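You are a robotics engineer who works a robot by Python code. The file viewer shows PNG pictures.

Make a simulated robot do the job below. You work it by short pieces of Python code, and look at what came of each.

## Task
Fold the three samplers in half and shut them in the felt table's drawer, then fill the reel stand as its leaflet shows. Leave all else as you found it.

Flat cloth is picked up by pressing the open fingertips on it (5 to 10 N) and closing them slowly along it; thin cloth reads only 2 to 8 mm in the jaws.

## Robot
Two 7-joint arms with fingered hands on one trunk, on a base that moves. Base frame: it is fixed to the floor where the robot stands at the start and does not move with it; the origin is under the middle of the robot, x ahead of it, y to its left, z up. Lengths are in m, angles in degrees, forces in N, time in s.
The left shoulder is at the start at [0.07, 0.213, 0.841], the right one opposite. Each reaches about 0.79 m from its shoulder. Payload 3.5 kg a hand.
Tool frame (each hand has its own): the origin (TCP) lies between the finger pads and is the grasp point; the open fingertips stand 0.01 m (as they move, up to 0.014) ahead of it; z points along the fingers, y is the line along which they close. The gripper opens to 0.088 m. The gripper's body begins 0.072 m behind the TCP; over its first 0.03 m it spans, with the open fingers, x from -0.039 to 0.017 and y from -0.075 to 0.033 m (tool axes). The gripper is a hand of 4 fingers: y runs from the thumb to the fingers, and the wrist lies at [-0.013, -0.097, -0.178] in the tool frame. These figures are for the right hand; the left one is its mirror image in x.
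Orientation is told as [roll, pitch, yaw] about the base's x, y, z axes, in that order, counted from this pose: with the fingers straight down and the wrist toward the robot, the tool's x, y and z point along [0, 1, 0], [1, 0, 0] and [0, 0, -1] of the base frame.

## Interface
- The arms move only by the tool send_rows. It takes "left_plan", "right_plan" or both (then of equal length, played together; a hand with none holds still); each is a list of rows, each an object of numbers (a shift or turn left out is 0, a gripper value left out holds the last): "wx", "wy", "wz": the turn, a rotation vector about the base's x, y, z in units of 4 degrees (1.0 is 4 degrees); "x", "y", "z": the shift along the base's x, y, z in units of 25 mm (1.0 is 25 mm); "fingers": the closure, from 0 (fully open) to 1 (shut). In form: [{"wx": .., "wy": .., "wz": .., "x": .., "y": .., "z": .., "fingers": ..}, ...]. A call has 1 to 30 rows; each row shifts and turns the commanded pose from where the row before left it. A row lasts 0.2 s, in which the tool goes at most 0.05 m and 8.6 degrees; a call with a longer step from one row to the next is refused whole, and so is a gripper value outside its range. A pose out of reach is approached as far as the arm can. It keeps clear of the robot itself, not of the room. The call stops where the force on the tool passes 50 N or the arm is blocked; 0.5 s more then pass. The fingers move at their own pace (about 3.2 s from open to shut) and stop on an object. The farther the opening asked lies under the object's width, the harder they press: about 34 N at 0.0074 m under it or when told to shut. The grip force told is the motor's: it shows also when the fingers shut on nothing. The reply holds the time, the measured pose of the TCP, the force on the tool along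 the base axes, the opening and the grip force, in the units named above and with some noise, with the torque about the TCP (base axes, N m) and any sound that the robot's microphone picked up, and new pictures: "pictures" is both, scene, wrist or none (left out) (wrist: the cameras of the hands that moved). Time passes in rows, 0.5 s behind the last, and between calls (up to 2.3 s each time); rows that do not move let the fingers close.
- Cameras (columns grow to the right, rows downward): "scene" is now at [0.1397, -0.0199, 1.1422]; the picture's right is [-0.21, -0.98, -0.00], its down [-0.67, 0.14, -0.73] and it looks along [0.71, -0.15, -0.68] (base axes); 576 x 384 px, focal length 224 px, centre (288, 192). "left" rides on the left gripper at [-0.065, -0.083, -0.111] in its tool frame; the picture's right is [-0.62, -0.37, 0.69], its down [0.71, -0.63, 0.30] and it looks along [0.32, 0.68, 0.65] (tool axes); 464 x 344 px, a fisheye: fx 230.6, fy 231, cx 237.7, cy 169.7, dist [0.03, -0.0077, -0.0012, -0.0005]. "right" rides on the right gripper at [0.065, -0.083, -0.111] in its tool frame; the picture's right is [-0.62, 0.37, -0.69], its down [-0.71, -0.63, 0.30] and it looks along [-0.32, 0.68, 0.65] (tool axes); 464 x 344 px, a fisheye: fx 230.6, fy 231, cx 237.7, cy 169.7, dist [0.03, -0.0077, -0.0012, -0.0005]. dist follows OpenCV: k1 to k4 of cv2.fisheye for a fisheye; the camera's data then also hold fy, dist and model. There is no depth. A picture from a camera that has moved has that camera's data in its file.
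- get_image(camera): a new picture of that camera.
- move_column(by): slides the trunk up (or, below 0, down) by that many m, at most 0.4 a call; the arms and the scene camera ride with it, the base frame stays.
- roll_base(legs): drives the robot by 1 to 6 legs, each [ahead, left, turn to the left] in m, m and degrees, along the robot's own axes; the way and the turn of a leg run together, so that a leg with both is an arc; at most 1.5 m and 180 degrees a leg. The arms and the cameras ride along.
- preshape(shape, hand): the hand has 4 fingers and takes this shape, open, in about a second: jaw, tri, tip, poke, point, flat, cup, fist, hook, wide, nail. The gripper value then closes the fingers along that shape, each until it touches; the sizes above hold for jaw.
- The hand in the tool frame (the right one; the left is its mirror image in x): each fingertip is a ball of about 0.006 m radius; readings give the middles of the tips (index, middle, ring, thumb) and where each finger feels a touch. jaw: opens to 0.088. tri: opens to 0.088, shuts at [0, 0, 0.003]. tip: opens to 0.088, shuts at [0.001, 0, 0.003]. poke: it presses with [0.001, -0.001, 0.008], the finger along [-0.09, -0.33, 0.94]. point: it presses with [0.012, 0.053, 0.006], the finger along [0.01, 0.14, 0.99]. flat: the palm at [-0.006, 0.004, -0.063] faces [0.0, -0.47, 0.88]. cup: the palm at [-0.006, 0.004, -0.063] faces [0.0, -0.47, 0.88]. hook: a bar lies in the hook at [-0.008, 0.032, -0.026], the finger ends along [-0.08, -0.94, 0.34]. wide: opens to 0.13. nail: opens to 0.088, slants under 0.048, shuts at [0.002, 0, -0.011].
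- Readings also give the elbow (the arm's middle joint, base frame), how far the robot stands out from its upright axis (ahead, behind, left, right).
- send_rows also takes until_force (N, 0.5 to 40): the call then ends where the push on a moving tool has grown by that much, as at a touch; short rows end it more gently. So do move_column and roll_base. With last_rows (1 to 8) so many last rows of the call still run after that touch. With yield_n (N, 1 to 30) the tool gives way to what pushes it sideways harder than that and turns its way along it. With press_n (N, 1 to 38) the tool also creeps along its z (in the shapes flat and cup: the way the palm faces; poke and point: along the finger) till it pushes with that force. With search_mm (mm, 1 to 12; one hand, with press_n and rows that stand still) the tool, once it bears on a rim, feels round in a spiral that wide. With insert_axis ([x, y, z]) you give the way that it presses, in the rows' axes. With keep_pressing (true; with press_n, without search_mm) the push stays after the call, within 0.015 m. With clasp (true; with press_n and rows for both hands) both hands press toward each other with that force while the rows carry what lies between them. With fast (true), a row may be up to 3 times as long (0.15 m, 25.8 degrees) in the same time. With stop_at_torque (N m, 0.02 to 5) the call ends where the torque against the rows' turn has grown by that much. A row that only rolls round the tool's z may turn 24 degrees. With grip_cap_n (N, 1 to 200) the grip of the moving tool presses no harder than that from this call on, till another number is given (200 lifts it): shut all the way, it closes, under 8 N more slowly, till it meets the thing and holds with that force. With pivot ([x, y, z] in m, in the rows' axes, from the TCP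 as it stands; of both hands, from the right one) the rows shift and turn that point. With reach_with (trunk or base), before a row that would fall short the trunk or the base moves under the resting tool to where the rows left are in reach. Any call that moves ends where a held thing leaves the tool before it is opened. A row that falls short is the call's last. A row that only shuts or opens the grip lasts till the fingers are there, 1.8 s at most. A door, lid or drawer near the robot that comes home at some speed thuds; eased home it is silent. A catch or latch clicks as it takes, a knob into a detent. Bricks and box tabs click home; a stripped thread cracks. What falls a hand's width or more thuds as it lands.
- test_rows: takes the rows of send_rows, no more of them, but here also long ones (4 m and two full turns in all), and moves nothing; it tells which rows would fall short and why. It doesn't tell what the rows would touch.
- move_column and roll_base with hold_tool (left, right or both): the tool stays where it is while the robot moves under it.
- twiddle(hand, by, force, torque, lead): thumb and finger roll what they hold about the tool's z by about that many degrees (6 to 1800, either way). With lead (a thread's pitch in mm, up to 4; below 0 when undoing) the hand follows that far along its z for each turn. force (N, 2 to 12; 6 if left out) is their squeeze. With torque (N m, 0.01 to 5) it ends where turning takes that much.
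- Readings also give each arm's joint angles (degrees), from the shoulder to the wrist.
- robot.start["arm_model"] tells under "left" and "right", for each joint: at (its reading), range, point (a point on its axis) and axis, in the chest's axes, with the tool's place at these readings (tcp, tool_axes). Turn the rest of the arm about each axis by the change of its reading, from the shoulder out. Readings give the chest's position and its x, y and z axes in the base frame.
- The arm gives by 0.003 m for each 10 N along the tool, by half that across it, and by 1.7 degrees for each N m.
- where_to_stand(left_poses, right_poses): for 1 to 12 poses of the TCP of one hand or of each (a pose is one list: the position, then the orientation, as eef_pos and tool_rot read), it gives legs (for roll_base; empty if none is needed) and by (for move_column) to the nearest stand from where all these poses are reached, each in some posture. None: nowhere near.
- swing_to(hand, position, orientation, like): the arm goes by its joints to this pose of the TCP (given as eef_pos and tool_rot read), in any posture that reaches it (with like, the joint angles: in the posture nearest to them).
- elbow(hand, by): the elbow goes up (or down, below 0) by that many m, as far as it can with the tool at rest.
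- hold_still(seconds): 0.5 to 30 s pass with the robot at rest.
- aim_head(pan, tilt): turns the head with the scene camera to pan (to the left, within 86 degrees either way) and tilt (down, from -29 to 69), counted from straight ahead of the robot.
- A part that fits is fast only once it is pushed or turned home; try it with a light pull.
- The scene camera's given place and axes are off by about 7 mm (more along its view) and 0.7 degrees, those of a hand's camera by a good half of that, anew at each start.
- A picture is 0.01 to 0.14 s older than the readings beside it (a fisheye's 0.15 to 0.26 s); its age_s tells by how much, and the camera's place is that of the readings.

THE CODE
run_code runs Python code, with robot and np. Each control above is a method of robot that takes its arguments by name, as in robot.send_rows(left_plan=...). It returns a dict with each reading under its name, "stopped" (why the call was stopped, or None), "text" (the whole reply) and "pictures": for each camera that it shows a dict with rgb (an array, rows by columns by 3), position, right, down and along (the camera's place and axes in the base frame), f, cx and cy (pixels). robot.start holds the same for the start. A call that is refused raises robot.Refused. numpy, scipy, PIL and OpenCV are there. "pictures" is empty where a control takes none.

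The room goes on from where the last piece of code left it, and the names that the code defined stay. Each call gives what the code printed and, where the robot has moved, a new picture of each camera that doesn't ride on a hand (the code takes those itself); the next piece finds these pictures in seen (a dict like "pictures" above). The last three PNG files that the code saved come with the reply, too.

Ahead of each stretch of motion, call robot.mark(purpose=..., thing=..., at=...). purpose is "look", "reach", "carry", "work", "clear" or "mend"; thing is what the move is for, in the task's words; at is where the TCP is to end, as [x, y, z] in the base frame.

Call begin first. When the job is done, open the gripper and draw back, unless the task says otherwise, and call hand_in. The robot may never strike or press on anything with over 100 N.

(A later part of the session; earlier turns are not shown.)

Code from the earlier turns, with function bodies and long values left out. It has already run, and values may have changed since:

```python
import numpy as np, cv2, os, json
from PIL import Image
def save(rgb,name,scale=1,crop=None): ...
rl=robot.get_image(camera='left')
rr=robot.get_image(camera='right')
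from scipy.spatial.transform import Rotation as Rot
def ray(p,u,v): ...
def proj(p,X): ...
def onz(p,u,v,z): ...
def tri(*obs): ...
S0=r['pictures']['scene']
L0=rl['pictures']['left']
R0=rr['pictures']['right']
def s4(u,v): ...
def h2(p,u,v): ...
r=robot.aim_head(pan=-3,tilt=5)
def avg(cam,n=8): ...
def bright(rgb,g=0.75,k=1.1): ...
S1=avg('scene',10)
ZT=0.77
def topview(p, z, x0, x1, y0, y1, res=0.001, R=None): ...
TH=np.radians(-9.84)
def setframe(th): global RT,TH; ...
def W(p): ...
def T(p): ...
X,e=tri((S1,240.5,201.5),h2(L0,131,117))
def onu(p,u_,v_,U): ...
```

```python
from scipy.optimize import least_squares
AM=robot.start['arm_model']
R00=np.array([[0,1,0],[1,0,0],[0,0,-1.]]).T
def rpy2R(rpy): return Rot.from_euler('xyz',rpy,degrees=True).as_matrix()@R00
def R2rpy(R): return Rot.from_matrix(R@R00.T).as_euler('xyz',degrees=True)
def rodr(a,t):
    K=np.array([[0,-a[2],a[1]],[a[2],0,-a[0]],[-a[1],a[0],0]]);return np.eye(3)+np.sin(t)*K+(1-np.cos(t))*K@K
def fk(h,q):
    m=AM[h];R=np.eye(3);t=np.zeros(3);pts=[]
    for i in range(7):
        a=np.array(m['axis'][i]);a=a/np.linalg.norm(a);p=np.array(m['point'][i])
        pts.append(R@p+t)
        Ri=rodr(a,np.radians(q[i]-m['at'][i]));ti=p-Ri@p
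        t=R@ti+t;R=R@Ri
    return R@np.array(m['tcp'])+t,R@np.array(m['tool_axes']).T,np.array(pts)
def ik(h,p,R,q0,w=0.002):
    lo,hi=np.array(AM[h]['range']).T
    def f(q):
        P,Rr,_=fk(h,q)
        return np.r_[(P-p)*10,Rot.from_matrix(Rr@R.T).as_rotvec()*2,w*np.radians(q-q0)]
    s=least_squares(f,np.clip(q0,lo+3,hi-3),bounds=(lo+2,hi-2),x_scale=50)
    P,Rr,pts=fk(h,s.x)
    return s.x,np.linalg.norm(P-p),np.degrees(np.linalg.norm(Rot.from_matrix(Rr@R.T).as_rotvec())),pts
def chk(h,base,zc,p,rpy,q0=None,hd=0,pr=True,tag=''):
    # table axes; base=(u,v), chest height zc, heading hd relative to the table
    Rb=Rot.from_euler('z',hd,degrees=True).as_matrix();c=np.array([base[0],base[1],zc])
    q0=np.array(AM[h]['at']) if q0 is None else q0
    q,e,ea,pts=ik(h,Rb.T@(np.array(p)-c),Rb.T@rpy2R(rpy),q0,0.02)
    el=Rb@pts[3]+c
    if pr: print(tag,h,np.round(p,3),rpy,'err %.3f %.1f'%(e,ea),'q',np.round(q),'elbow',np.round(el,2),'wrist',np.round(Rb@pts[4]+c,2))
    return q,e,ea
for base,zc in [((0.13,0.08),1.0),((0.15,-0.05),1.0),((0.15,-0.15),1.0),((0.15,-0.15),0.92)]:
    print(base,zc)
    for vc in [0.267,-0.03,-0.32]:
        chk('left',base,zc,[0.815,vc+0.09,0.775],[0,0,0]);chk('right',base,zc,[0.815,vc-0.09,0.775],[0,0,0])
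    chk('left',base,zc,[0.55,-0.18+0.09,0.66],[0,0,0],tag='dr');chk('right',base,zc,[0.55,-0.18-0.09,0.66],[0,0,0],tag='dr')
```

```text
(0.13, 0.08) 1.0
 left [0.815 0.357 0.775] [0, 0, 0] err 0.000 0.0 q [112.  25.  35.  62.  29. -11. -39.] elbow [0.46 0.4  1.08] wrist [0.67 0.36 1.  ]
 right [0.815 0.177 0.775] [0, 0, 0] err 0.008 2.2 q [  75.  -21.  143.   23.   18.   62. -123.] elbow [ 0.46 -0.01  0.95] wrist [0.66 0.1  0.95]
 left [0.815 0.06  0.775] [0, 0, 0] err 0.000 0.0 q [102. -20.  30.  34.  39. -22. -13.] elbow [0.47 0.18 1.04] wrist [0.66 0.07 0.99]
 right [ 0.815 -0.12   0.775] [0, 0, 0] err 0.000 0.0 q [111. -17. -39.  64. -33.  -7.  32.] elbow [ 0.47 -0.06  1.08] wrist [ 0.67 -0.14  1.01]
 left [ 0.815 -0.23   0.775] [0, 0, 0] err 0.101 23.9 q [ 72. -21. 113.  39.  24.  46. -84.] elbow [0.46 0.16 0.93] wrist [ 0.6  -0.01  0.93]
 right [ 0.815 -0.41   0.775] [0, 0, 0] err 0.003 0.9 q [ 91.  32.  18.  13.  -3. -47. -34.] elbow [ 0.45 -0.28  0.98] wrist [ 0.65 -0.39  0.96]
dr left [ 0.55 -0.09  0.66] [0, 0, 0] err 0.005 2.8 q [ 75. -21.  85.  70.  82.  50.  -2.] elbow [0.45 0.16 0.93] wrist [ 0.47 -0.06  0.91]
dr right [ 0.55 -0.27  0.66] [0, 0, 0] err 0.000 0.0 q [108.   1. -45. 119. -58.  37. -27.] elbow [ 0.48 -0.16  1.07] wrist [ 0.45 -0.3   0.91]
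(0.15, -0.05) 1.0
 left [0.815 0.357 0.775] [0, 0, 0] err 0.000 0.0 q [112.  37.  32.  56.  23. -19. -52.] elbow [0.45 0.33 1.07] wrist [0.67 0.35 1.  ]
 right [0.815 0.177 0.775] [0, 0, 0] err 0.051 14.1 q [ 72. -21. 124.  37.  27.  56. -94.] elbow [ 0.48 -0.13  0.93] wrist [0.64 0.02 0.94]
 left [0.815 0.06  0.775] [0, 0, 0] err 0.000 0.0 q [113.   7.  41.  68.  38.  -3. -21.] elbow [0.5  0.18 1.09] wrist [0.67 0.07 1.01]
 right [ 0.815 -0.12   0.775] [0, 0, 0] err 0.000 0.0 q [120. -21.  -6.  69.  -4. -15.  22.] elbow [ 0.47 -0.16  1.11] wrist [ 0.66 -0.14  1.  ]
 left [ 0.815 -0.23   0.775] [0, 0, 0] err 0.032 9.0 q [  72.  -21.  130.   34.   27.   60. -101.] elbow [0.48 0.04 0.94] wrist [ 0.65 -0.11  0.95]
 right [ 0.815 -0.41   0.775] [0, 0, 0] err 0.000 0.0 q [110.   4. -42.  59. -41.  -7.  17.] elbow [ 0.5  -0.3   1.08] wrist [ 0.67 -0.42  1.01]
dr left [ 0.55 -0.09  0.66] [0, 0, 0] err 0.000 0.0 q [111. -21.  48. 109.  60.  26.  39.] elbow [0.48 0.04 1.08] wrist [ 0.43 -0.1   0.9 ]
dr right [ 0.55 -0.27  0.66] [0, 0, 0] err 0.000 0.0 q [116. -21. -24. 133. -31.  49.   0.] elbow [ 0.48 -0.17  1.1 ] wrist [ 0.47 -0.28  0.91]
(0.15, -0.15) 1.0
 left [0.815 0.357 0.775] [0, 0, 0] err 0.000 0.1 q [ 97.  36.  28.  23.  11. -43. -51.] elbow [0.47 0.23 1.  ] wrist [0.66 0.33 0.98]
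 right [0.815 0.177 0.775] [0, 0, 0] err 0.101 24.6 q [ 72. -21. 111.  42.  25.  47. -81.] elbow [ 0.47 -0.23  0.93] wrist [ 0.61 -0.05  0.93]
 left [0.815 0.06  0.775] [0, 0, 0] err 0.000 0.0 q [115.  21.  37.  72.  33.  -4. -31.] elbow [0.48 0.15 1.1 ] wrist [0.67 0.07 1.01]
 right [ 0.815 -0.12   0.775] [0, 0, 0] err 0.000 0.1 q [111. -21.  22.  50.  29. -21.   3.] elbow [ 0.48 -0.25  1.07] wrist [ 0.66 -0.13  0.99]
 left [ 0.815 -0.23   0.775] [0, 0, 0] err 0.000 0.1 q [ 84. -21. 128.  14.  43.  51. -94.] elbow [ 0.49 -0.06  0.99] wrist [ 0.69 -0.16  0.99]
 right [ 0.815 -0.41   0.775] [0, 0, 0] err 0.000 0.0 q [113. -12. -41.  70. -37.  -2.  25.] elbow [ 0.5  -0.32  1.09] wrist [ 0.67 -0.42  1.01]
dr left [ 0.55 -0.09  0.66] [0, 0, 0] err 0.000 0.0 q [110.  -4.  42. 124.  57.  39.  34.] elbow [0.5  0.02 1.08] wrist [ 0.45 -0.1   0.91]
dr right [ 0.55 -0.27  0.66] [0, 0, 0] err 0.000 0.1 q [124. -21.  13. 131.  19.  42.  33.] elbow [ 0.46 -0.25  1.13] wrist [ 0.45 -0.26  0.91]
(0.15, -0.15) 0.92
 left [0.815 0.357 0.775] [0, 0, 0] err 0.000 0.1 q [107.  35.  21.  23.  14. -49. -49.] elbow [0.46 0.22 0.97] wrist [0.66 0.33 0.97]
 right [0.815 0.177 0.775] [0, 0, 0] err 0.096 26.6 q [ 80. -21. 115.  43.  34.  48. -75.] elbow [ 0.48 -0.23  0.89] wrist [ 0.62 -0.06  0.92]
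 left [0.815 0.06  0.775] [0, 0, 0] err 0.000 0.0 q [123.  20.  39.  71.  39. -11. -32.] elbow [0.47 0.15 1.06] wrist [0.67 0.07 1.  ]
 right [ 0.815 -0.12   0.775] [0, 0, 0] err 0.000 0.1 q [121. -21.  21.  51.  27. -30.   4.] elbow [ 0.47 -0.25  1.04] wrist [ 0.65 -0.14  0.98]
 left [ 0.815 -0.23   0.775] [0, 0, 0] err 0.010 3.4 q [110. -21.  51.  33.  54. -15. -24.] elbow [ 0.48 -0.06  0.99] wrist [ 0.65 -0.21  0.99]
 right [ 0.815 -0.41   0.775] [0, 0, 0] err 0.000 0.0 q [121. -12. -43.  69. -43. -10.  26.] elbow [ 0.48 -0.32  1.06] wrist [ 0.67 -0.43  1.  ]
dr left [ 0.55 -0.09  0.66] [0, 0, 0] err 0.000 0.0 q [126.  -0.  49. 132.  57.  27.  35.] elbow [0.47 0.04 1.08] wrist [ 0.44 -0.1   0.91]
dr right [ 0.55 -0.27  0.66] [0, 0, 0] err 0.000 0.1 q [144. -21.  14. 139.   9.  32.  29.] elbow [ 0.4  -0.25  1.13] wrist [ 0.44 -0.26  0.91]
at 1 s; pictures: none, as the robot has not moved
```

```python
from scipy.interpolate import PchipInterpolator
from scipy.spatial.transform import Slerp
ST=dict(robot.start)
def upd(r,show=True):
    for k,v in r.items():
        if k not in('pictures','text','stopped'): ST[k]=v
    if show:
        print('stopped:',r.get('stopped'),'| t',ST['clock'],'| base',ST['robot x, y, heading'],'chest z',ST['chest position'][2],'out',ST['stands out'])
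        for h in('left','right'):
            p,R=pose(h); print(' ',h,p,'rpy',np.round(R2rpy(R),1),'F',np.round(T(ST[h+'_ft_force']),1),'w',ST[h+'_grip_width'],'g',ST[h+'_grasp_force'],'q',np.round(ST[h+'_joint angles']).astype(int),'el',np.round(T(ST[h+'_elbow']),2))
        ex=[l for l in r['text'].split('\n') if not any(l.startswith(k) for k in robot.start.keys())]
        print('  ',' | '.join(ex))
    return r
def pose(h): return T(ST[h+'_eef_pos']),RT.T@rpy2R(ST[h+'_tool_rot'])
def clos(w): return float(np.clip(1-w/0.088,0,1))
def path(h,wps,n=None,v=0.035,w=6.0,start=None,ease=True):
    # wps: (pos, rpy or R or None, closure or None) in table axes; gives poses per row
    p0,R0_=start[:2] if start else pose(h)
    f0=start[2] if start and len(start)>2 else FING[h]
    P=[np.array(p0)];Rs=[R0_];F=[f0]
    for wp in wps:
        p,r_,f=(list(wp)+[None,None])[:3]
        P.append(P[-1] if p is None else np.array(p,float))
        Rs.append(Rs[-1] if r_ is None else (np.array(r_) if np.ndim(r_)==2 else rpy2R(r_)))
        F.append(F[-1] if f is None else f)
    d=[max(np.linalg.norm(P[i+1]-P[i])/v,np.degrees(Rot.from_matrix(Rs[i+1]@Rs[i].T).magnitude())/w,1e-3) for i in range(len(P)-1)]
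    s=np.r_[0,np.cumsum(d)]
    if n is None: n=int(np.ceil(s[-1]*(1.2 if ease else 1)))+(1 if ease else 0)
    t=np.arange(1,n+1)/n
    if ease and n>2:
        wgt=np.minimum(1,np.minimum(np.arange(1,n+1),np.arange(n,0,-1))/2.5); t=np.cumsum(wgt)/wgt.sum()
    t=np.clip(t*s[-1],0,s[-1])
    pp=PchipInterpolator(s,np.array(P))(t); rr=Slerp(s,Rot.from_matrix(np.array(Rs)))(t).as_matrix(); ff=np.interp(t,s,F)
    return (np.array(p0),R0_),list(zip(pp,rr,ff))
def rows(pl):
    (p,R),L=pl;out=[]
    for q,Q,f in L:
        d=W(q-p)/0.025;wv=W(Rot.from_matrix(Q@R.T).as_rotvec(degrees=True))/4
        out.append(dict(x=float(d[0]),y=float(d[1]),z=float(d[2]),wx=float(wv[0]),wy=float(wv[1]),wz=float(wv[2]),fingers=float(np.clip(f,0,1))));p,R=q,Q
    return out
FING=dict(left=0.,right=0.)
def mk(left=None,right=None,n=None,hold=0,**k):
    w={h:x for h,x in(('left',left),('right',right)) if x is not None}
    if n is None: n=max(len(path(h,x,**k)[1]) for h,x in w.items())
    out={h+'_plan':rows(path(h,x,n=n,**k)) for h,x in w.items()}
    for key in out: out[key]+=[dict(fingers=out[key][-1]['fingers']) for _ in range(hold)]
    return out
def send(pl,show=True,**k):
    r=robot.send_rows(**pl,**k)
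    for h in('left','right'):
        if h+'_plan' in pl:
            fs=[x['fingers'] for x in pl[h+'_plan'] if 'fingers' in x]
            if fs: FING[h]=fs[-1]
    return upd(r,show)
def test(pl): 
    r=robot.test_rows(**pl); print('test',{k:len(v) for k,v in pl.items()},r['text'])
def mark(purpose,thing,at): robot.mark(purpose=purpose,thing=thing,at=[round(float(x),4) for x in W(at)])
upd(r) if 'clock' in r else None
print('cam px',proj(S0,L0['position']))
import itertools
def feas(base,zc,hd,tasks):
    worst=0;qs=[]
    for h,p,rpy in tasks:
        q,e,ea=chk(h,base,zc,p,rpy,hd=hd,pr=False)
        lo,hi=np.array(AM[h]['range']).T
        worst=max(worst,e*1000+ea);qs.append(q)
    return worst,min(q[3] for q in qs)
for name,vc,cands in [('teal',0.267,[((0.13,0.1),0),((0.13,0.1),10),((0.13,0.1),20),((0.17,0.05),15),((0.17,0.05),25),((0.2,0.0),20),((0.2,0.0),30),((0.12,0.15),0),((0.12,0.15),10)]),('red',-0.03,[((0.17,0.05),15),((0.17,0.05),0),((0.17,-0.1),0),((0.17,-0.18),0),((0.2,-0.18),0)]),('black',-0.32,[((0.17,-0.18),0),((0.2,-0.18),0),((0.17,-0.25),0)])]:
  for base,hd in cands:
    for zc in (0.98,1.08):
        a=feas(base,zc,hd,[('left',[0.815,vc+.09,0.775],[0,0,0]),('right',[0.815,vc-.09,0.775],[0,0,0])])
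        b=[feas(base,zc,hd,[('left',[0.52,vd+.09,0.66],[0,0,0]),('right',[0.52,vd-.09,0.66],[0,0,0])])[0] for vd in(-0.075,-0.18,-0.285)]
        print(name,base,hd,zc,np.round(a,1),np.round(b,1))
```

```text
stopped: None | t 1.4 | base [0.0023, 0.0015, -0.0] chest z 0.8408 out [0.58, 0.26, 0.28, 0.48]
  left [0.5074 0.0953 0.8861] rpy [-0.1  0.1  9.5] F [0. 0. 0.] w 0.0876 g 0.0 q [151   2  59  83  63 -28  -9] el [0.19 0.24 1.09]
  right [ 0.4398 -0.3524  0.8678] rpy [ 0.2  0.  10.2] F [-0.2 -0.   0.1] w 0.0877 g 0.0 q [159  -6 -80 110 -73 -27 -15] el [ 0.21 -0.17  1.11]
   
cam px [270.5444 123.9659]
teal (0.13, 0.1) 0 0.98 [18.  29.9] [ 0.1 20.8 47.4]
teal (0.13, 0.1) 0 1.08 [ 9.5 17. ] [ 0.1  0.2 49.8]
teal (0.13, 0.1) 10 0.98 [ 0.1 43.7] [ 3.8 11.2 77.3]
teal (0.13, 0.1) 10 1.08 [ 0.2 35.1] [ 0.1  9.3 79.9]
teal (0.13, 0.1) 20 0.98 [ 5.7 11.9] [ 13.3  38.  106.3]
teal (0.13, 0.1) 20 1.08 [16.1 11.5] [  0.2  35.9 108. ]
teal (0.17, 0.05) 15 0.98 [ 0.1 52.8] [42.6 30.4 54. ]
teal (0.17, 0.05) 15 1.08 [ 0.1 46.1] [ 0.5  0.2 51.4]
teal (0.17, 0.05) 25 0.98 [ 0.3 24.1] [50.9 12.8 77.3]
teal (0.17, 0.05) 25 1.08 [ 5.3 12. ] [ 0.8  6.8 73.4]
teal (0.2, 0.0) 20 0.98 [ 0.1 52.9] [79.2 37.5 31.3]
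teal (0.2, 0.0) 20 1.08 [ 0.1 46.1] [ 0.1  0.2 25.4]
teal (0.2, 0.0) 30 0.98 [ 0.3 23.7] [79.1 31.1 50.8]
teal (0.2, 0.0) 30 1.08 [ 5.8 11.9] [ 0.5  0.2 43.1]
teal (0.12, 0.15) 0 0.98 [ 3.8 30.6] [ 4.4 13.8 80.3]
teal (0.12, 0.15) 0 1.08 [ 9.3 24.3] [ 0.1 14.6 86.4]
teal (0.12, 0.15) 10 0.98 [ 0.1 37.2] [ 15.7  43.1 113.1]
teal (0.12, 0.15) 10 1.08 [ 0.2 26.4] [  0.2  43.7 118.9]
red (0.17, 0.05) 15 0.98 [ 7.  33.3] [42.6 30.4 54. ]
red (0.17, 0.05) 15 1.08 [ 8.1 30.1] [ 0.5  0.2 51.4]
red (0.17, 0.05) 0 0.98 [ 0.  62.9] [10.9 16.7 14.9]
red (0.17, 0.05) 0 1.08 [ 0.  57.4] [ 0.2  6.6 13.2]
red (0.17, -0.1) 0 0.98 [ 0.1 70.7] [ 0.3 10.3  6.5]
red (0.17, -0.1) 0 1.08 [ 0.1 64.2] [0.2 0.3 1.2]
red (0.17, -0.18) 0 0.98 [ 0.4 48.9] [10.5  0.3 11.8]
red (0.17, -0.18) 0 1.08 [ 0.8 37.5] [0.2 0.2 0.3]
red (0.2, -0.18) 0 0.98 [ 0.2 64.1] [32.7  7.1 34. ]
red (0.2, -0.18) 0 1.08 [ 0.2 56.3] [0.3 0.3 0.5]
black (0.17, -0.18) 0 0.98 [ 0.1 48.9] [10.5  0.3 11.8]
black (0.17, -0.18) 0 1.08 [ 0.1 41.4] [0.2 0.2 0.3]
black (0.2, -0.18) 0 0.98 [ 0.  62.3] [32.7  7.1 34. ]
black (0.2, -0.18) 0 1.08 [ 0.  56.6] [0.3 0.3 0.5]
black (0.17, -0.25) 0 0.98 [ 0.  64.7] [4.1 7.1 0.8]
black (0.17, -0.25) 0 1.08 [ 0.  59.3] [0.3 0.2 0.3]
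at 1 s; pictures: none, as the robot has not moved
```

```python
mark('reach','drawer handle',[0.655,-0.18,0.68])
upd(robot.move_column(by=0.23))
r=upd(robot.aim_head(pan=-14,tilt=55),False)
S2=avg('scene',4)
save(bright(S2['rgb']),'a.png',2.5)
print(S2['position'])
for pit in(-65,-50):
    pl=mk(right=[([0.52,-0.22,0.76],[0,pit*0.8,0],0.4),([0.60,-0.185,0.70],[0,pit,0],0.55),([0.655,-0.185,0.68],None,None),([0.36,-0.185,0.68],None,None)],n=30,v=0.05,w=8)
    test(pl)
```

```text
stopped: None | t 4.8 | base [0.0023, 0.0015, -0.0] chest z 1.0712 out [0.58, 0.26, 0.28, 0.48]
  left [0.5076 0.0946 1.1152] rpy [-0.1  0.1  9.5] F [-0.   0.1 -0.2] w 0.0876 g 0.1 q [151   2  60  83  63 -27  -9] el [0.19 0.24 1.32]
  right [ 0.4402 -0.3524  1.0968] rpy [ 0.3  0.  10.2] F [0.4 0.3 0.2] w 0.0877 g 0.1 q [159  -6 -80 110 -73 -27 -15] el [ 0.21 -0.17  1.35]
   
[ 0.1278 -0.02    1.355 ]
test {'right_plan': 30} right hand would fall short: row 6, 7, 8, 9, 10 (row 6: joint 4, 5 at its end (1 is at the shoulder); short by 0.01 m and 2.0 degrees; another posture of the arm reaches the last pose; with reach_with the robot looks for a place from which the rows are in reach)
right fingertips at the last pose, as now bent (base frame): [[0.345, -0.242, 0.725], [0.344, -0.256, 0.725], [0.339, -0.27, 0.727], [0.302, -0.24, 0.635]]
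test {'right_plan': 30} every row is in reach
right fingertips at the last pose, as now bent (base frame): [[0.356, -0.244, 0.717], [0.355, -0.258, 0.718], [0.35, -0.271, 0.719], [0.291, -0.238, 0.642]]
at 6 s; pictures: scene, a.png
```

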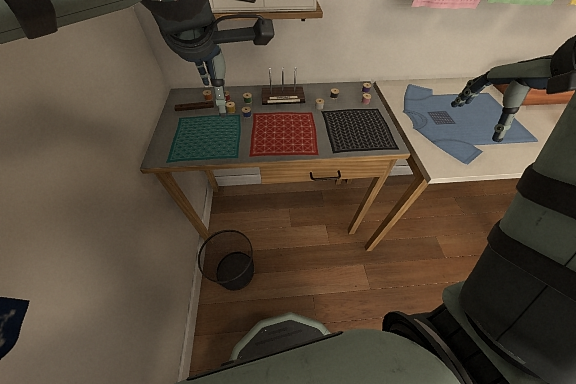

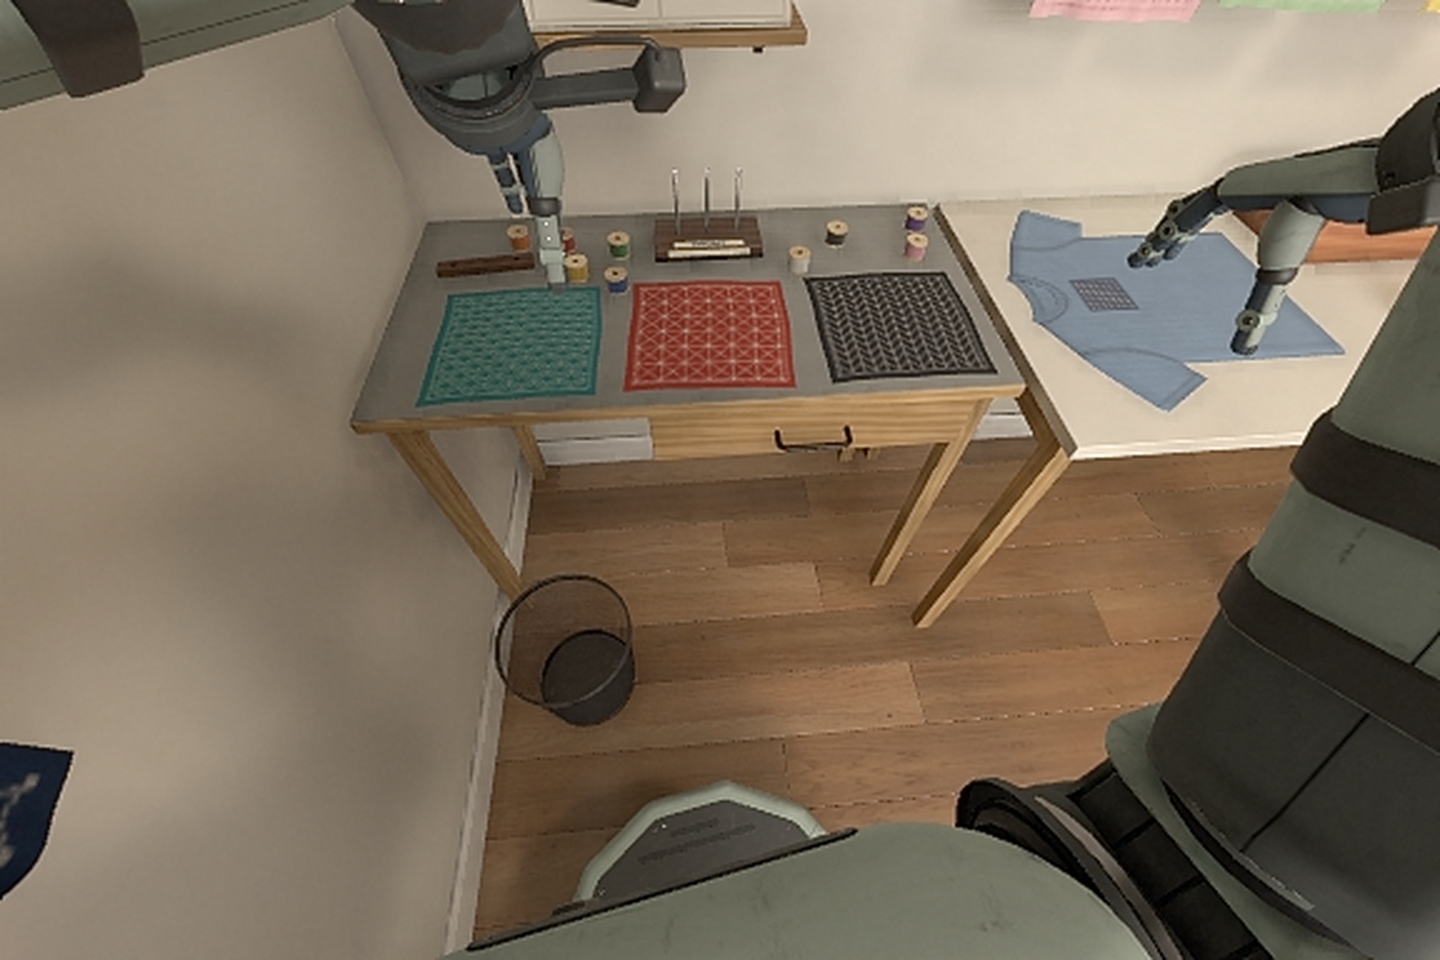

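```python
def s25(p,u,v): return (p,(u+.5)/2.5-.5,(v+.5)/2.5-.5)
def onv(p,u_,v_,V):
    o,d=ray(p,u_,v_);o=T(o);d=T(d);return o+d*(V-o[1])/d[1]
print('wall thing',onv(*s25(S2,73,752),0.48),onv(*s25(S2,0,895),0.48),onv(*s25(S2,0,742),0.48))
for n,a,b in [('hL',(779,432),(890,524)),('hR',(848,428),(1028,520)),('tNL',(352,422),(53,464)),('tNR',(1026,386),(1383,432)),('redNL',(624,389),(594,425)),('redNR',(795,387),(931,427)),('bNL',(833,381),(1001,421)),('pinL',(675,170),(710,88)),('pinR',(739,169),(820,88)),('tFR',(935,205),(1153,187))]:
    X,e=tri(s25(S2,*a),s4(*b));print(n,T(X),e)
mark('reach','drawer handle',[0.655,-0.185,0.68])
pl=mk(right=[([0.49,-0.27,0.86],[0,-25,4],0.3),([0.56,-0.19,0.735],[0,-52,0],0.55),([0.605,-0.185,0.70],[0,-55,0],0.58)],v=0.04)
test(pl)
```

```text
wall thing [0.2372 0.48   0.8951] [0.1509 0.48   0.8929] [0.2353 0.48   0.9456]
hL [ 0.6832 -0.1276  0.6803] [0.0013, 0.0013]
hR [ 0.6818 -0.237   0.6819] [0.0003, 0.0003]
tNL [0.6708 0.4726 0.7676] [0.0014, 0.0014]
tNR [ 0.6737 -0.4814  0.7646] [0.0003, 0.0003]
redNL [0.7156 0.1016 0.7589] [0.0002, 0.0002]
redNR [ 0.6967 -0.1488  0.7632] [0.0017, 0.0017]
bNL [ 0.7107 -0.2071  0.7574] [0.0006, 0.0006]
pinL [1.0579 0.0081 0.8993] [0.0004, 0.0004]
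pinR [ 1.0535 -0.0945  0.8993] [0.0, 0.0]
tFR [ 1.1625 -0.4913  0.7635] [0.0005, 0.0005]
test {'right_plan': 16} every row is in reach
right fingertips at the last pose, as now bent (base frame): [[0.594, -0.285, 0.74], [0.593, -0.299, 0.74], [0.588, -0.312, 0.742], [0.536, -0.28, 0.659]]
at 6 s; pictures: scene
```

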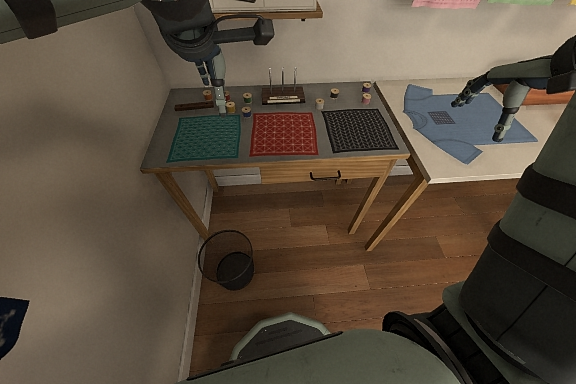

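```python
r=send(pl,pictures='wrist')
R1=avg('right',2)
def overlay(p,pts,name,scale=2.5,crop=None,lines=(),g=0.75):
    im=bright(p['rgb'],g).astype(np.uint8)
    x0,y0=0,0
    if crop: x0,y0,x1,y1=crop;im=im[y0:y1,x0:x1]
    im=cv2.resize(im,None,fx=scale,fy=scale,interpolation=cv2.INTER_CUBIC)
    cv=lambda X:(proj(p,W(X))-[x0,y0]+.5)*scale-.5
    for X in pts:
        c=cv(X);cv2.drawMarker(im,(int(round(c[0])),int(round(c[1]))),(0,255,255),cv2.MARKER_CROSS,9,1)
    for L in lines:
        c=cv(np.array(L));cv2.polylines(im,[np.round(c*8).astype(np.int32)],False,(0,255,0),1,cv2.LINE_AA,3)
    Image.fromarray(im).save(name)
overlay(R1,[[0.652,-0.1306,0.68],[0.652,-0.2324,0.68],[0.68,-0.127,0.681],[0.68,-0.235,0.681],pose('right')[0]],'a.png')
```

```text
stopped: None | t 11.1 | base [0.0023, 0.0015, -0.0] chest z 1.0717 out [0.59, 0.26, 0.28, 0.46]
  left [0.5071 0.0949 1.1155] rpy [-0.1  0.1  9.5] F [-0.3  0.  -0.2] w 0.0876 g 0.0 q [151   3  60  83  63 -27  -9] el [0.19 0.24 1.32]
  right [ 0.6045 -0.1846  0.7012] rpy [ -0.3 -54.8   0. ] F [-0.1  0.3  0.2] w 0.0372 g 0.1 q [  33   42   87   80  -74   27 -126] el [ 0.26 -0.35  0.87]
   right joints allow a turn about the tool's z of: [90.0, -210.0]
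at 11 s; pictures: scene, a.png
```

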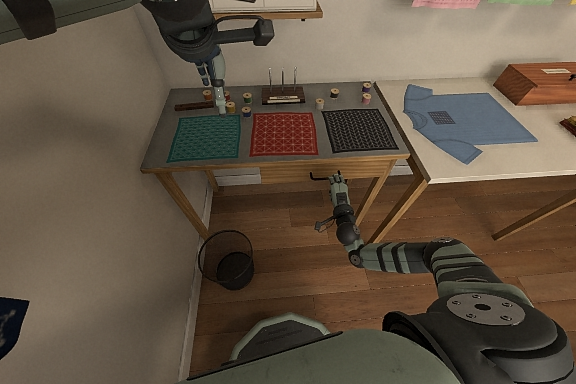

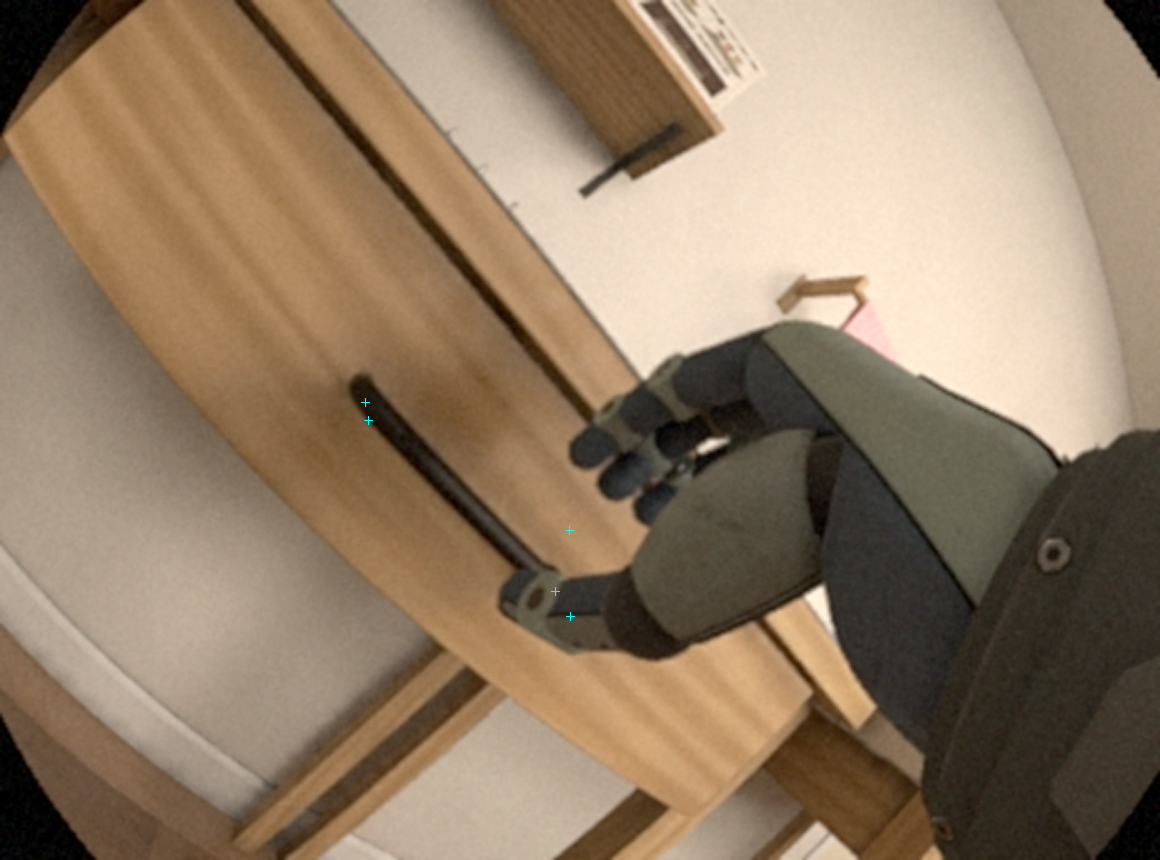

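```python
print(T(R1['position']))
for px in[(361,388),(385,422),(450,488),(530,562)]:
    print(px,onu(*s25(R1,*px),0.655),onu(*s25(R1,*px),0.68))
X,e=tri(s25(R1,361,388),s25(S2,779,432),s4(890,524),h2(L0,787,131),h2(R0,326,119));print('mountL',T(X),e)
X,e=tri(s25(R1,361,388),h2(L0,787,131),h2(R0,326,119));print('mountL',T(X),e)
X,e=tri(s25(R1,380,417),s4(903,551),h2(L0,812,146),h2(R0,309,126));print('barL',T(X),e)
X,e=tri(s25(R1,5,135),s25(S2,653,459),s4(650,578),h2(L0,652,298),h2(R0,226,33));print('dBL',T(X),e)
print('table top edge',[onu(*s25(R1,*px),0.67) for px in[(330,0),(450,137),(560,272),(640,378)]])
print('table lower edge',[onu(*s25(R1,*px),0.67) for px in[(253,0),(450,227),(580,398)]])
print('drawer top',[onu(*s25(R1,*px),0.68) for px in[(236,3),(440,235),(585,420),(810,695)]])
print('drawer bot',[onu(*s25(R1,*px),0.68) for px in[(5,135),(200,420),(440,645),(690,817)]])
X,e=tri(s25(R1,722,131),(S1,367.5,206),s25(S2,806,42));print('shelf R',T(X),e)
X,e=tri(s25(R1,584,192),(S1,348.5,215));print('bracket R',T(X),e)
print(ST['right_fingertips'])
```

```text
[ 0.4647 -0.1194  0.6974]
(361, 388) [ 0.655  -0.1219  0.6852] [ 0.68   -0.1222  0.6835]
(385, 422) [ 0.655  -0.1352  0.6833] [ 0.68   -0.1373  0.6814]
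(450, 488) [ 0.655  -0.1662  0.6834] [ 0.68   -0.1724  0.6816]
(530, 562) [ 0.655  -0.2062  0.6844] [ 0.68   -0.2176  0.6827]
mountL [ 0.6783 -0.1257  0.6831] [0.0036, 0.0029, 0.0013, 0.0006, 0.0032]
mountL [ 0.6772 -0.1251  0.6826] [0.0031, 0.0011, 0.0028]
barL [ 0.6504 -0.131   0.6822] [0.0021, 0.001, 0.0022, 0.0004]
dBL [0.6788 0.0652 0.631 ] [0.005, 0.0071, 0.0032, 0.0063, 0.0075]
table top edge [array([0.67  , 0.0021, 0.7673]), array([ 0.67  , -0.0742,  0.7668]), array([ 0.67  , -0.1392,  0.7658]), array([ 0.67  , -0.1909,  0.764 ])]
table lower edge [array([0.67 , 0.023, 0.745]), array([ 0.67  , -0.1006,  0.745 ]), array([ 0.67  , -0.1798,  0.7405])]
drawer top [array([0.68  , 0.0338, 0.7414]), array([ 0.68  , -0.0996,  0.7425]), array([ 0.68  , -0.1908,  0.7383]), array([ 0.68  , -0.4084,  0.7321])]
drawer bot [array([0.68  , 0.0658, 0.6358]), array([ 0.68  , -0.088 ,  0.6313]), array([ 0.68  , -0.216 ,  0.6317]), array([ 0.68  , -0.4066,  0.632 ])]
shelf R [ 0.9495 -0.1606  1.0938] [0.0016, 0.0051, 0.0048]
bracket R [ 1.1472 -0.1266  1.0181] [0.0, 0.0]
[[0.0047, 0.0242, 0.0026], [-0.0097, 0.0245, 0.0036], [-0.0239, 0.0248, 0.0004], [0.0002, -0.025, 0.0012]]
at 11 s; pictures: none, as the robot has not moved
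```

```python
mark('reach','drawer handle',[0.654,-0.174,0.682])
send(mk(right=[([0.63,-0.176,0.689],[0,-61,0],0.64),([0.654,-0.174,0.682],[0,-61,0],0.65)],v=0.012),until_force=6)
send(dict(right_plan=[dict(fingers=1.0)]))
print(ST['right_fingertips'])
R2=avg('right',1);save(bright(R2['rgb']),'a.png',2)
if ST['right_grip_width']>0.004:
    mark('work','drawer',[0.40,-0.174,0.682])
    p,_=pose('right')
    send(mk(right=[(p+[-0.04,0,0],None,None)],n=5,ease=False),until_force=18)
```

```text
stopped: None | t 13.7 | base [0.0023, 0.0015, -0.0] chest z 1.0717 out [0.64, 0.26, 0.28, 0.39]
  left [0.5072 0.0949 1.1154] rpy [-0.1  0.1  9.5] F [-0.3  0.  -0.2] w 0.0876 g 0.0 q [151   2  60  83  63 -27  -9] el [0.19 0.24 1.32]
  right [ 0.6538 -0.1737  0.682 ] rpy [ -0.1 -61.3   0.2] F [-0.3  0.4 -0.2] w 0.0314 g 0.1 q [  34   28   89   51  -70   19 -112] el [ 0.28 -0.29  0.85]
   right joints allow a turn about the tool's z of: [140.0, -210.0]
stopped: None | t 15.8 | base [0.0023, 0.0015, -0.0] chest z 1.0711 out [0.62, 0.26, 0.28, 0.39]
  left [0.5087 0.0939 1.1151] rpy [-0.   0.1  9.5] F [-0.2 -0.2 -0.1] w 0.0876 g 0.0 q [151   3  60  84  63 -27  -9] el [0.19 0.24 1.32]
  right [ 0.6536 -0.1731  0.6758] rpy [ -0.3 -60.8   0.4] F [-0.1  0.6 -8.5] w 0.0014 g 34.3 q [  34   28   89   50  -70   19 -112] el [ 0.27 -0.28  0.84]
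   left_mean force: [-0.25, 0.04, -0.21] | right_mean force: [0.25, 0.14, -0.7] | right_touch: [[0.006, 0.0041, -0.0104], -, [-0.0229, 0.0008, -0.0063], [0.0003, -0.0048, -0.0059]] | right joints allow a turn about the tool's z of: [140.0, -210.0]
[[0.0045, 0.0003, 0.0026], [-0.0074, 0.0017, -0.0004], [-0.0219, 0.0036, -0.0031], [0.0005, -0.0052, 0.0008]]
at 16 s; pictures: scene, a.png
```

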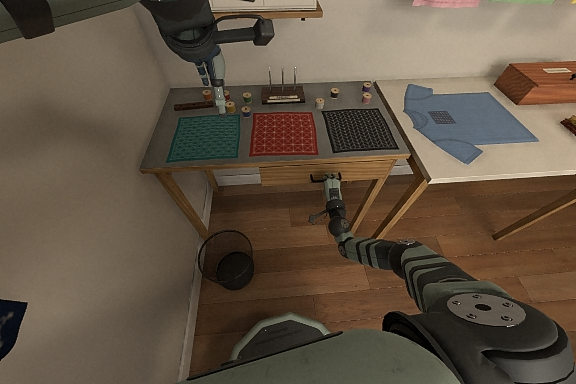

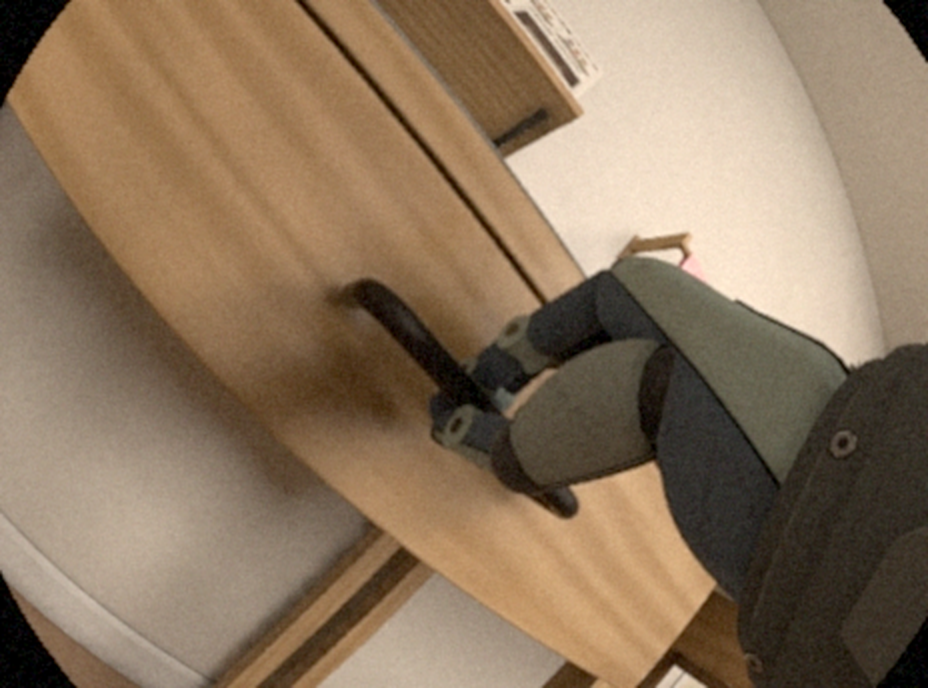

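```python
mark('work','drawer',[0.38,-0.174,0.68])
p,_=pose('right')
r=send(mk(right=[(p+[-0.03,0,0],None,None)],n=4,ease=False),until_force=18)
if r['stopped'] is None:
    p,_=pose('right')
    pl=mk(right=[([0.47,p[1],p[2]],None,None)],v=0.016)
    test(pl)
    r=send(pl,yield_n=6)
```

```text
stopped: None | t 17.4 | base [0.0023, 0.0015, -0.0] chest z 1.0715 out [0.6, 0.26, 0.28, 0.41]
  left [0.5091 0.0938 1.115 ] rpy [-0.   0.1  9.5] F [-0.1 -0.2 -0.1] w 0.0876 g 0.0 q [152   3  60  84  63 -27  -9] el [0.19 0.24 1.33]
  right [ 0.6256 -0.1736  0.6766] rpy [  0.1 -61.2   0. ] F [  1.9  -0.4 -14.9] w 0.0001 g 34.1 q [  32   31   86   58  -76   21 -117] el [ 0.26 -0.3   0.84]
   right_touch: [[0.0062, 0.0029, -0.0099], -, [-0.023, 0.0005, -0.006], [0.0004, -0.0057, -0.0061]] | right joints allow a turn about the tool's z of: [140.0, -210.0]
test {'right_plan': 13} every row is in reach
right fingertips at the last pose, as now bent (base frame): [[0.434, -0.247, 0.68], [0.429, -0.259, 0.682], [0.428, -0.273, 0.685], [0.43, -0.251, 0.676]]
stopped: None | t 20.5 | base [0.0023, 0.0015, -0.0] chest z 1.0716 out [0.58, 0.26, 0.28, 0.42]
  left [0.5072 0.0946 1.1155] rpy [-0.1  0.1  9.5] F [-0.2 -0.3 -0.1] w 0.0876 g 0.1 q [151   2  60  83  63 -27  -9] el [0.19 0.24 1.32]
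  right [ 0.4708 -0.1767  0.671 ] rpy [  1.1 -65.8  -1.1] F [ 2.4 -3.   4.1] w 0.0 g 33.9 q [   1   32  110   80  -86   -6 -138] el [ 0.14 -0.33  0.81]
   right_touch: [[0.007, 0.007, -0.0148], -, -, [0.0001, 0.0001, -0.0065]] | right joints allow a turn about the tool's z of: [100.0, -50.0]
at 21 s; pictures: scene
```

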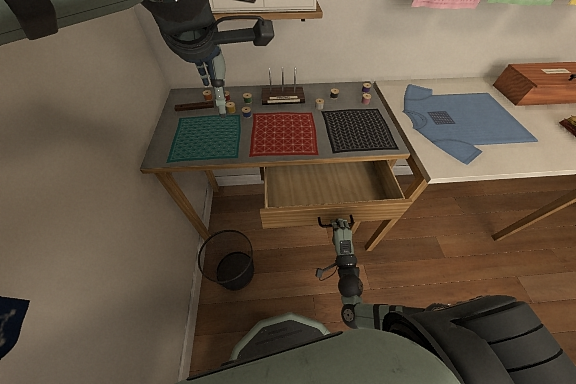

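```python
p,R=pose('right')
for rp in([0,-65,0],[0,-58,0],[0,-50,0]):
    for ue in(0.40,0.35):
        pl=mk(right=[([ue,-0.175,0.673],rp,None)],n=12,ease=False);print(rp,ue);test(pl)
S3=avg('scene',3)
save(bright(S3['rgb']),'a.png',6,(230,130,450,260))
```

```text
[0, -65, 0] 0.4
test {'right_plan': 12} every row is in reach
right fingertips at the last pose, as now bent (base frame): [[0.367, -0.232, 0.67], [0.36, -0.246, 0.669], [0.358, -0.259, 0.672], [0.362, -0.239, 0.671]]
[0, -65, 0] 0.35
test {'right_plan': 12} every row is in reach
right fingertips at the last pose, as now bent (base frame): [[0.318, -0.224, 0.67], [0.31, -0.238, 0.669], [0.309, -0.251, 0.672], [0.313, -0.23, 0.671]]
[0, -58, 0] 0.4
test {'right_plan': 12} every row is in reach
right fingertips at the last pose, as now bent (base frame): [[0.367, -0.232, 0.669], [0.36, -0.246, 0.669], [0.358, -0.259, 0.672], [0.362, -0.239, 0.671]]
[0, -58, 0] 0.35
test {'right_plan': 12} every row is in reach
right fingertips at the last pose, as now bent (base frame): [[0.318, -0.224, 0.669], [0.31, -0.238, 0.669], [0.309, -0.251, 0.672], [0.313, -0.23, 0.671]]
[0, -50, 0] 0.4
test {'right_plan': 12} every row is in reach
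right fingertips at the last pose, as now bent (base frame): [[0.367, -0.232, 0.669], [0.36, -0.246, 0.669], [0.359, -0.259, 0.672], [0.362, -0.239, 0.671]]
[0, -50, 0] 0.35
test {'right_plan': 12} every row is in reach
right fingertips at the last pose, as now bent (base frame): [[0.318, -0.224, 0.669], [0.31, -0.238, 0.669], [0.309, -0.251, 0.672], [0.313, -0.23, 0.671]]
at 21 s; pictures: scene, a.png
```

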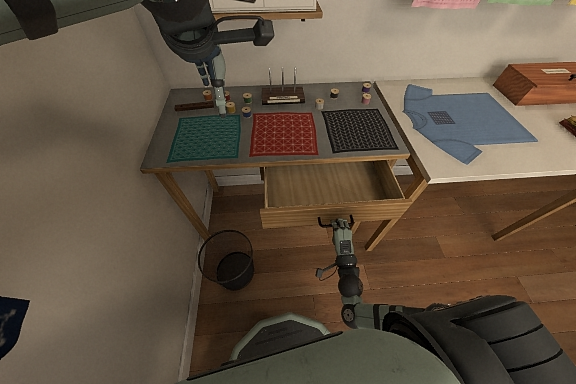

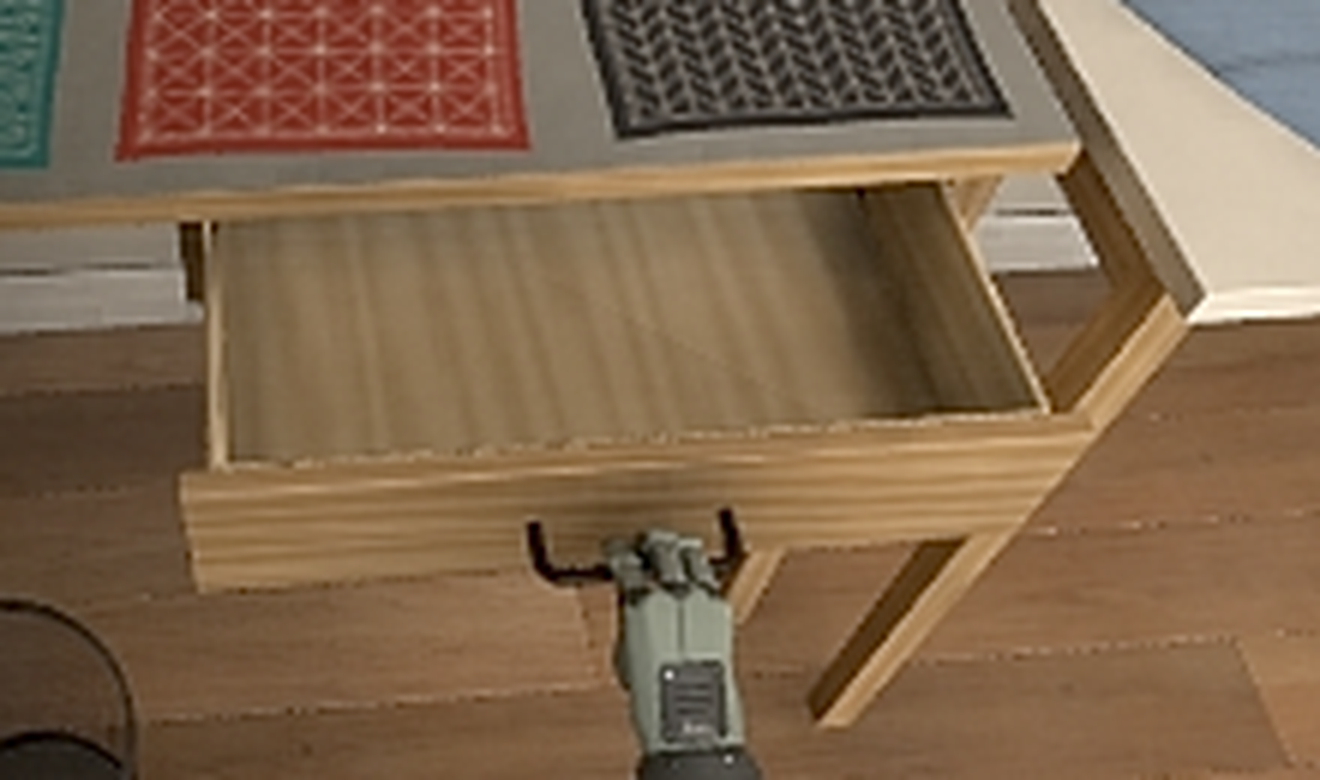

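```python
print(T(onz(S3,230+860/6,130+195/6,0.645)))
mark('work','drawer',[0.39,-0.175,0.673])
r=send(mk(right=[([0.385,-0.175,0.673],[0,-63,0],None)],n=12,ease=False),until_force=8)
S3=avg('scene',3)
save(bright(S3['rgb']),'a.png',6,(230,140,450,280))
```

```text
[ 0.7471 -0.4059  0.645 ]
stopped: stopped in row 12 (right hand): the force on the tool changed by as much as was asked; the commanded pose now lies on the row's line, as far along as the tool got | t 24.8 | base [0.0022, 0.0017, -0.0] chest z 1.0708 out [0.58, 0.26, 0.28, 0.42]
  left [0.507  0.0948 1.1157] rpy [-0.   0.1  9.5] F [-0.3  0.   0. ] w 0.0876 g 0.0 q [151   2  60  83  63 -28 -10] el [0.19 0.24 1.32]
  right [ 0.3905 -0.1788  0.6702] rpy [ -0.1 -63.3   0.1] F [-2.4 -1.6  0.1] w 0.0 g 33.3 q [ -20   30  127   94  -77  -20 -148] el [ 0.05 -0.34  0.81]
   right_touch: [[0.0064, 0.0057, -0.0163], -, [-0.0249, 0.0047, -0.0151], [-0.0005, -0.0015, -0.0063]] | right joints allow a turn about the tool's z of: [100.0, -30.0]
at 25 s; pictures: scene, a.png
```

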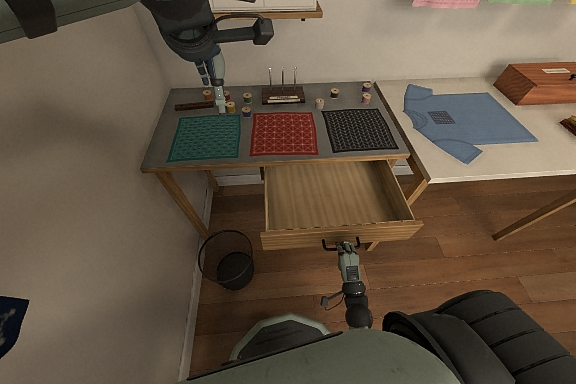

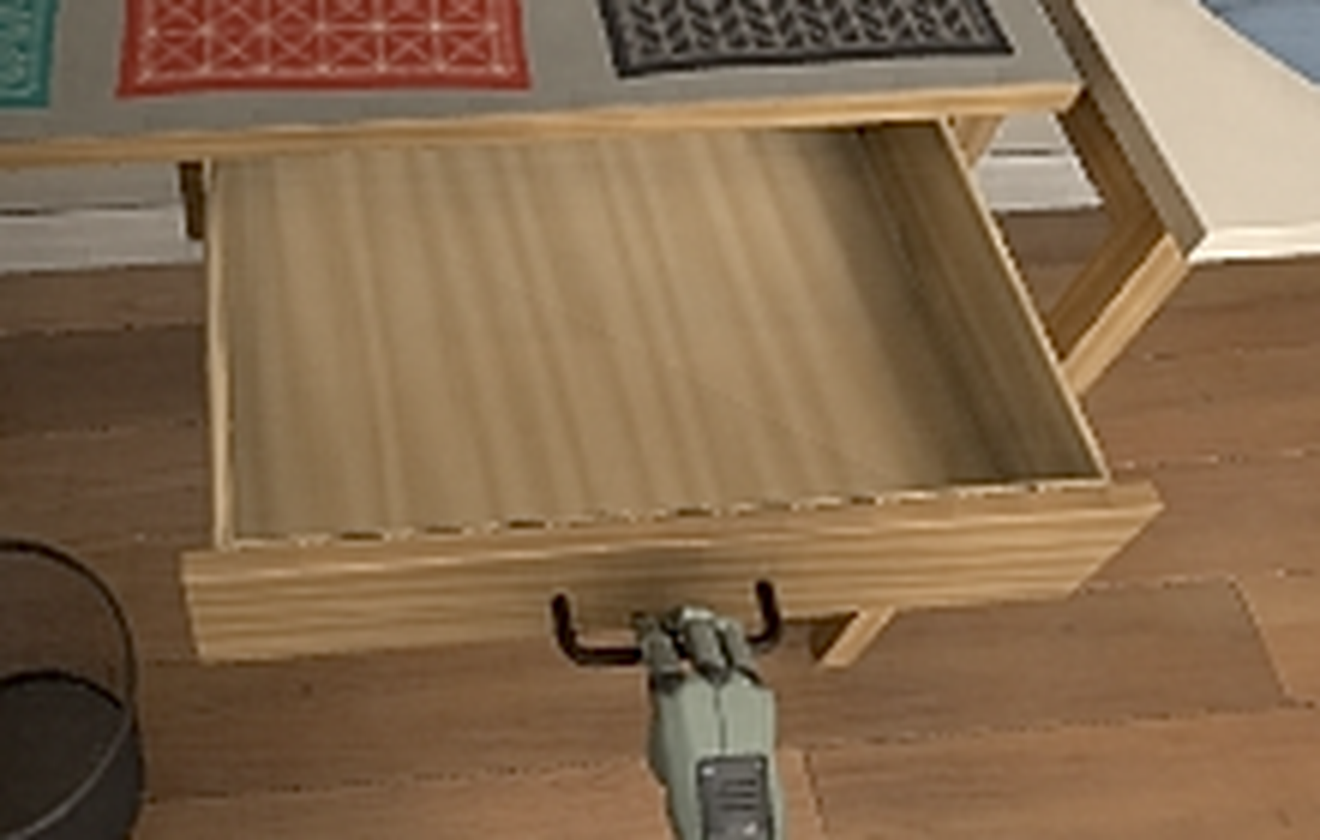

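```python
def c6(u,v): return (S3,230+(u+.5)/6-.5,140+(v+.5)/6-.5)
for n,px,z in[('fpL in',(183,555),0.738),('fpL out',(183,580),0.738),('fpR in',(1148,482),0.738),('fpR out',(1163,506),0.738),('sideL',(228,540),0.725),('sideL2',(212,165),0.725),('sideR',(1100,478),0.725),('sideR2',(938,125),0.725),('floorR',(1005,478),0.645),('floorR2',(862,135),0.645),('floorR',(1005,478),0.635),('floorR2',(862,135),0.635)]:
    print(n,T(onz(*c6(*px),z)))
def topT(p,z,u0,u1,v0,v1,res=0.001,grid=0.05,g=0.75):
    im=bright(topview(p,z,u0,u1,v0,v1,res,R=W),g).astype(np.uint8).copy()
    if grid:
        for u in np.arange(np.ceil(u0/grid)*grid,u1,grid):
            y=int(round((u1-u)/res));cv2.line(im,(0,y),(12,y),(0,255,255),1);cv2.putText(im,'%.2f'%u,(14,y+4),0,0.4,(0,255,255),1)
            for v in np.arange(np.ceil(v0/grid)*grid,v1,grid):
                x=int(round((v1-v)/res));cv2.drawMarker(im,(x,y),(0,255,255),cv2.MARKER_CROSS,5,1)
        for v in np.arange(np.ceil(v0/grid)*grid,v1,grid):
            x=int(round((v1-v)/res));cv2.putText(im,'%.2f'%v,(x-16,12),0,0.4,(0,255,255),1)
    return im
save(topT(S3,0.768,0.62,1.2,-0.52,0.52,0.00075),'a.png')
```

```text
fpL in [0.4172 0.0646 0.738 ]
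fpL out [0.4039 0.0646 0.738 ]
fpR in [ 0.4218 -0.4292  0.738 ]
fpR out [ 0.408  -0.4312  0.738 ]
sideL [0.4299 0.043  0.725 ]
sideL2 [0.6835 0.0477 0.725 ]
sideR [ 0.4321 -0.4141  0.725 ]
sideR2 [ 0.6833 -0.4096  0.725 ]
floorR [ 0.4748 -0.411   0.645 ]
floorR2 [ 0.7484 -0.4053  0.645 ]
floorR [ 0.4797 -0.4168  0.635 ]
floorR2 [ 0.7571 -0.411   0.635 ]
at 25 s; pictures: a.png
```

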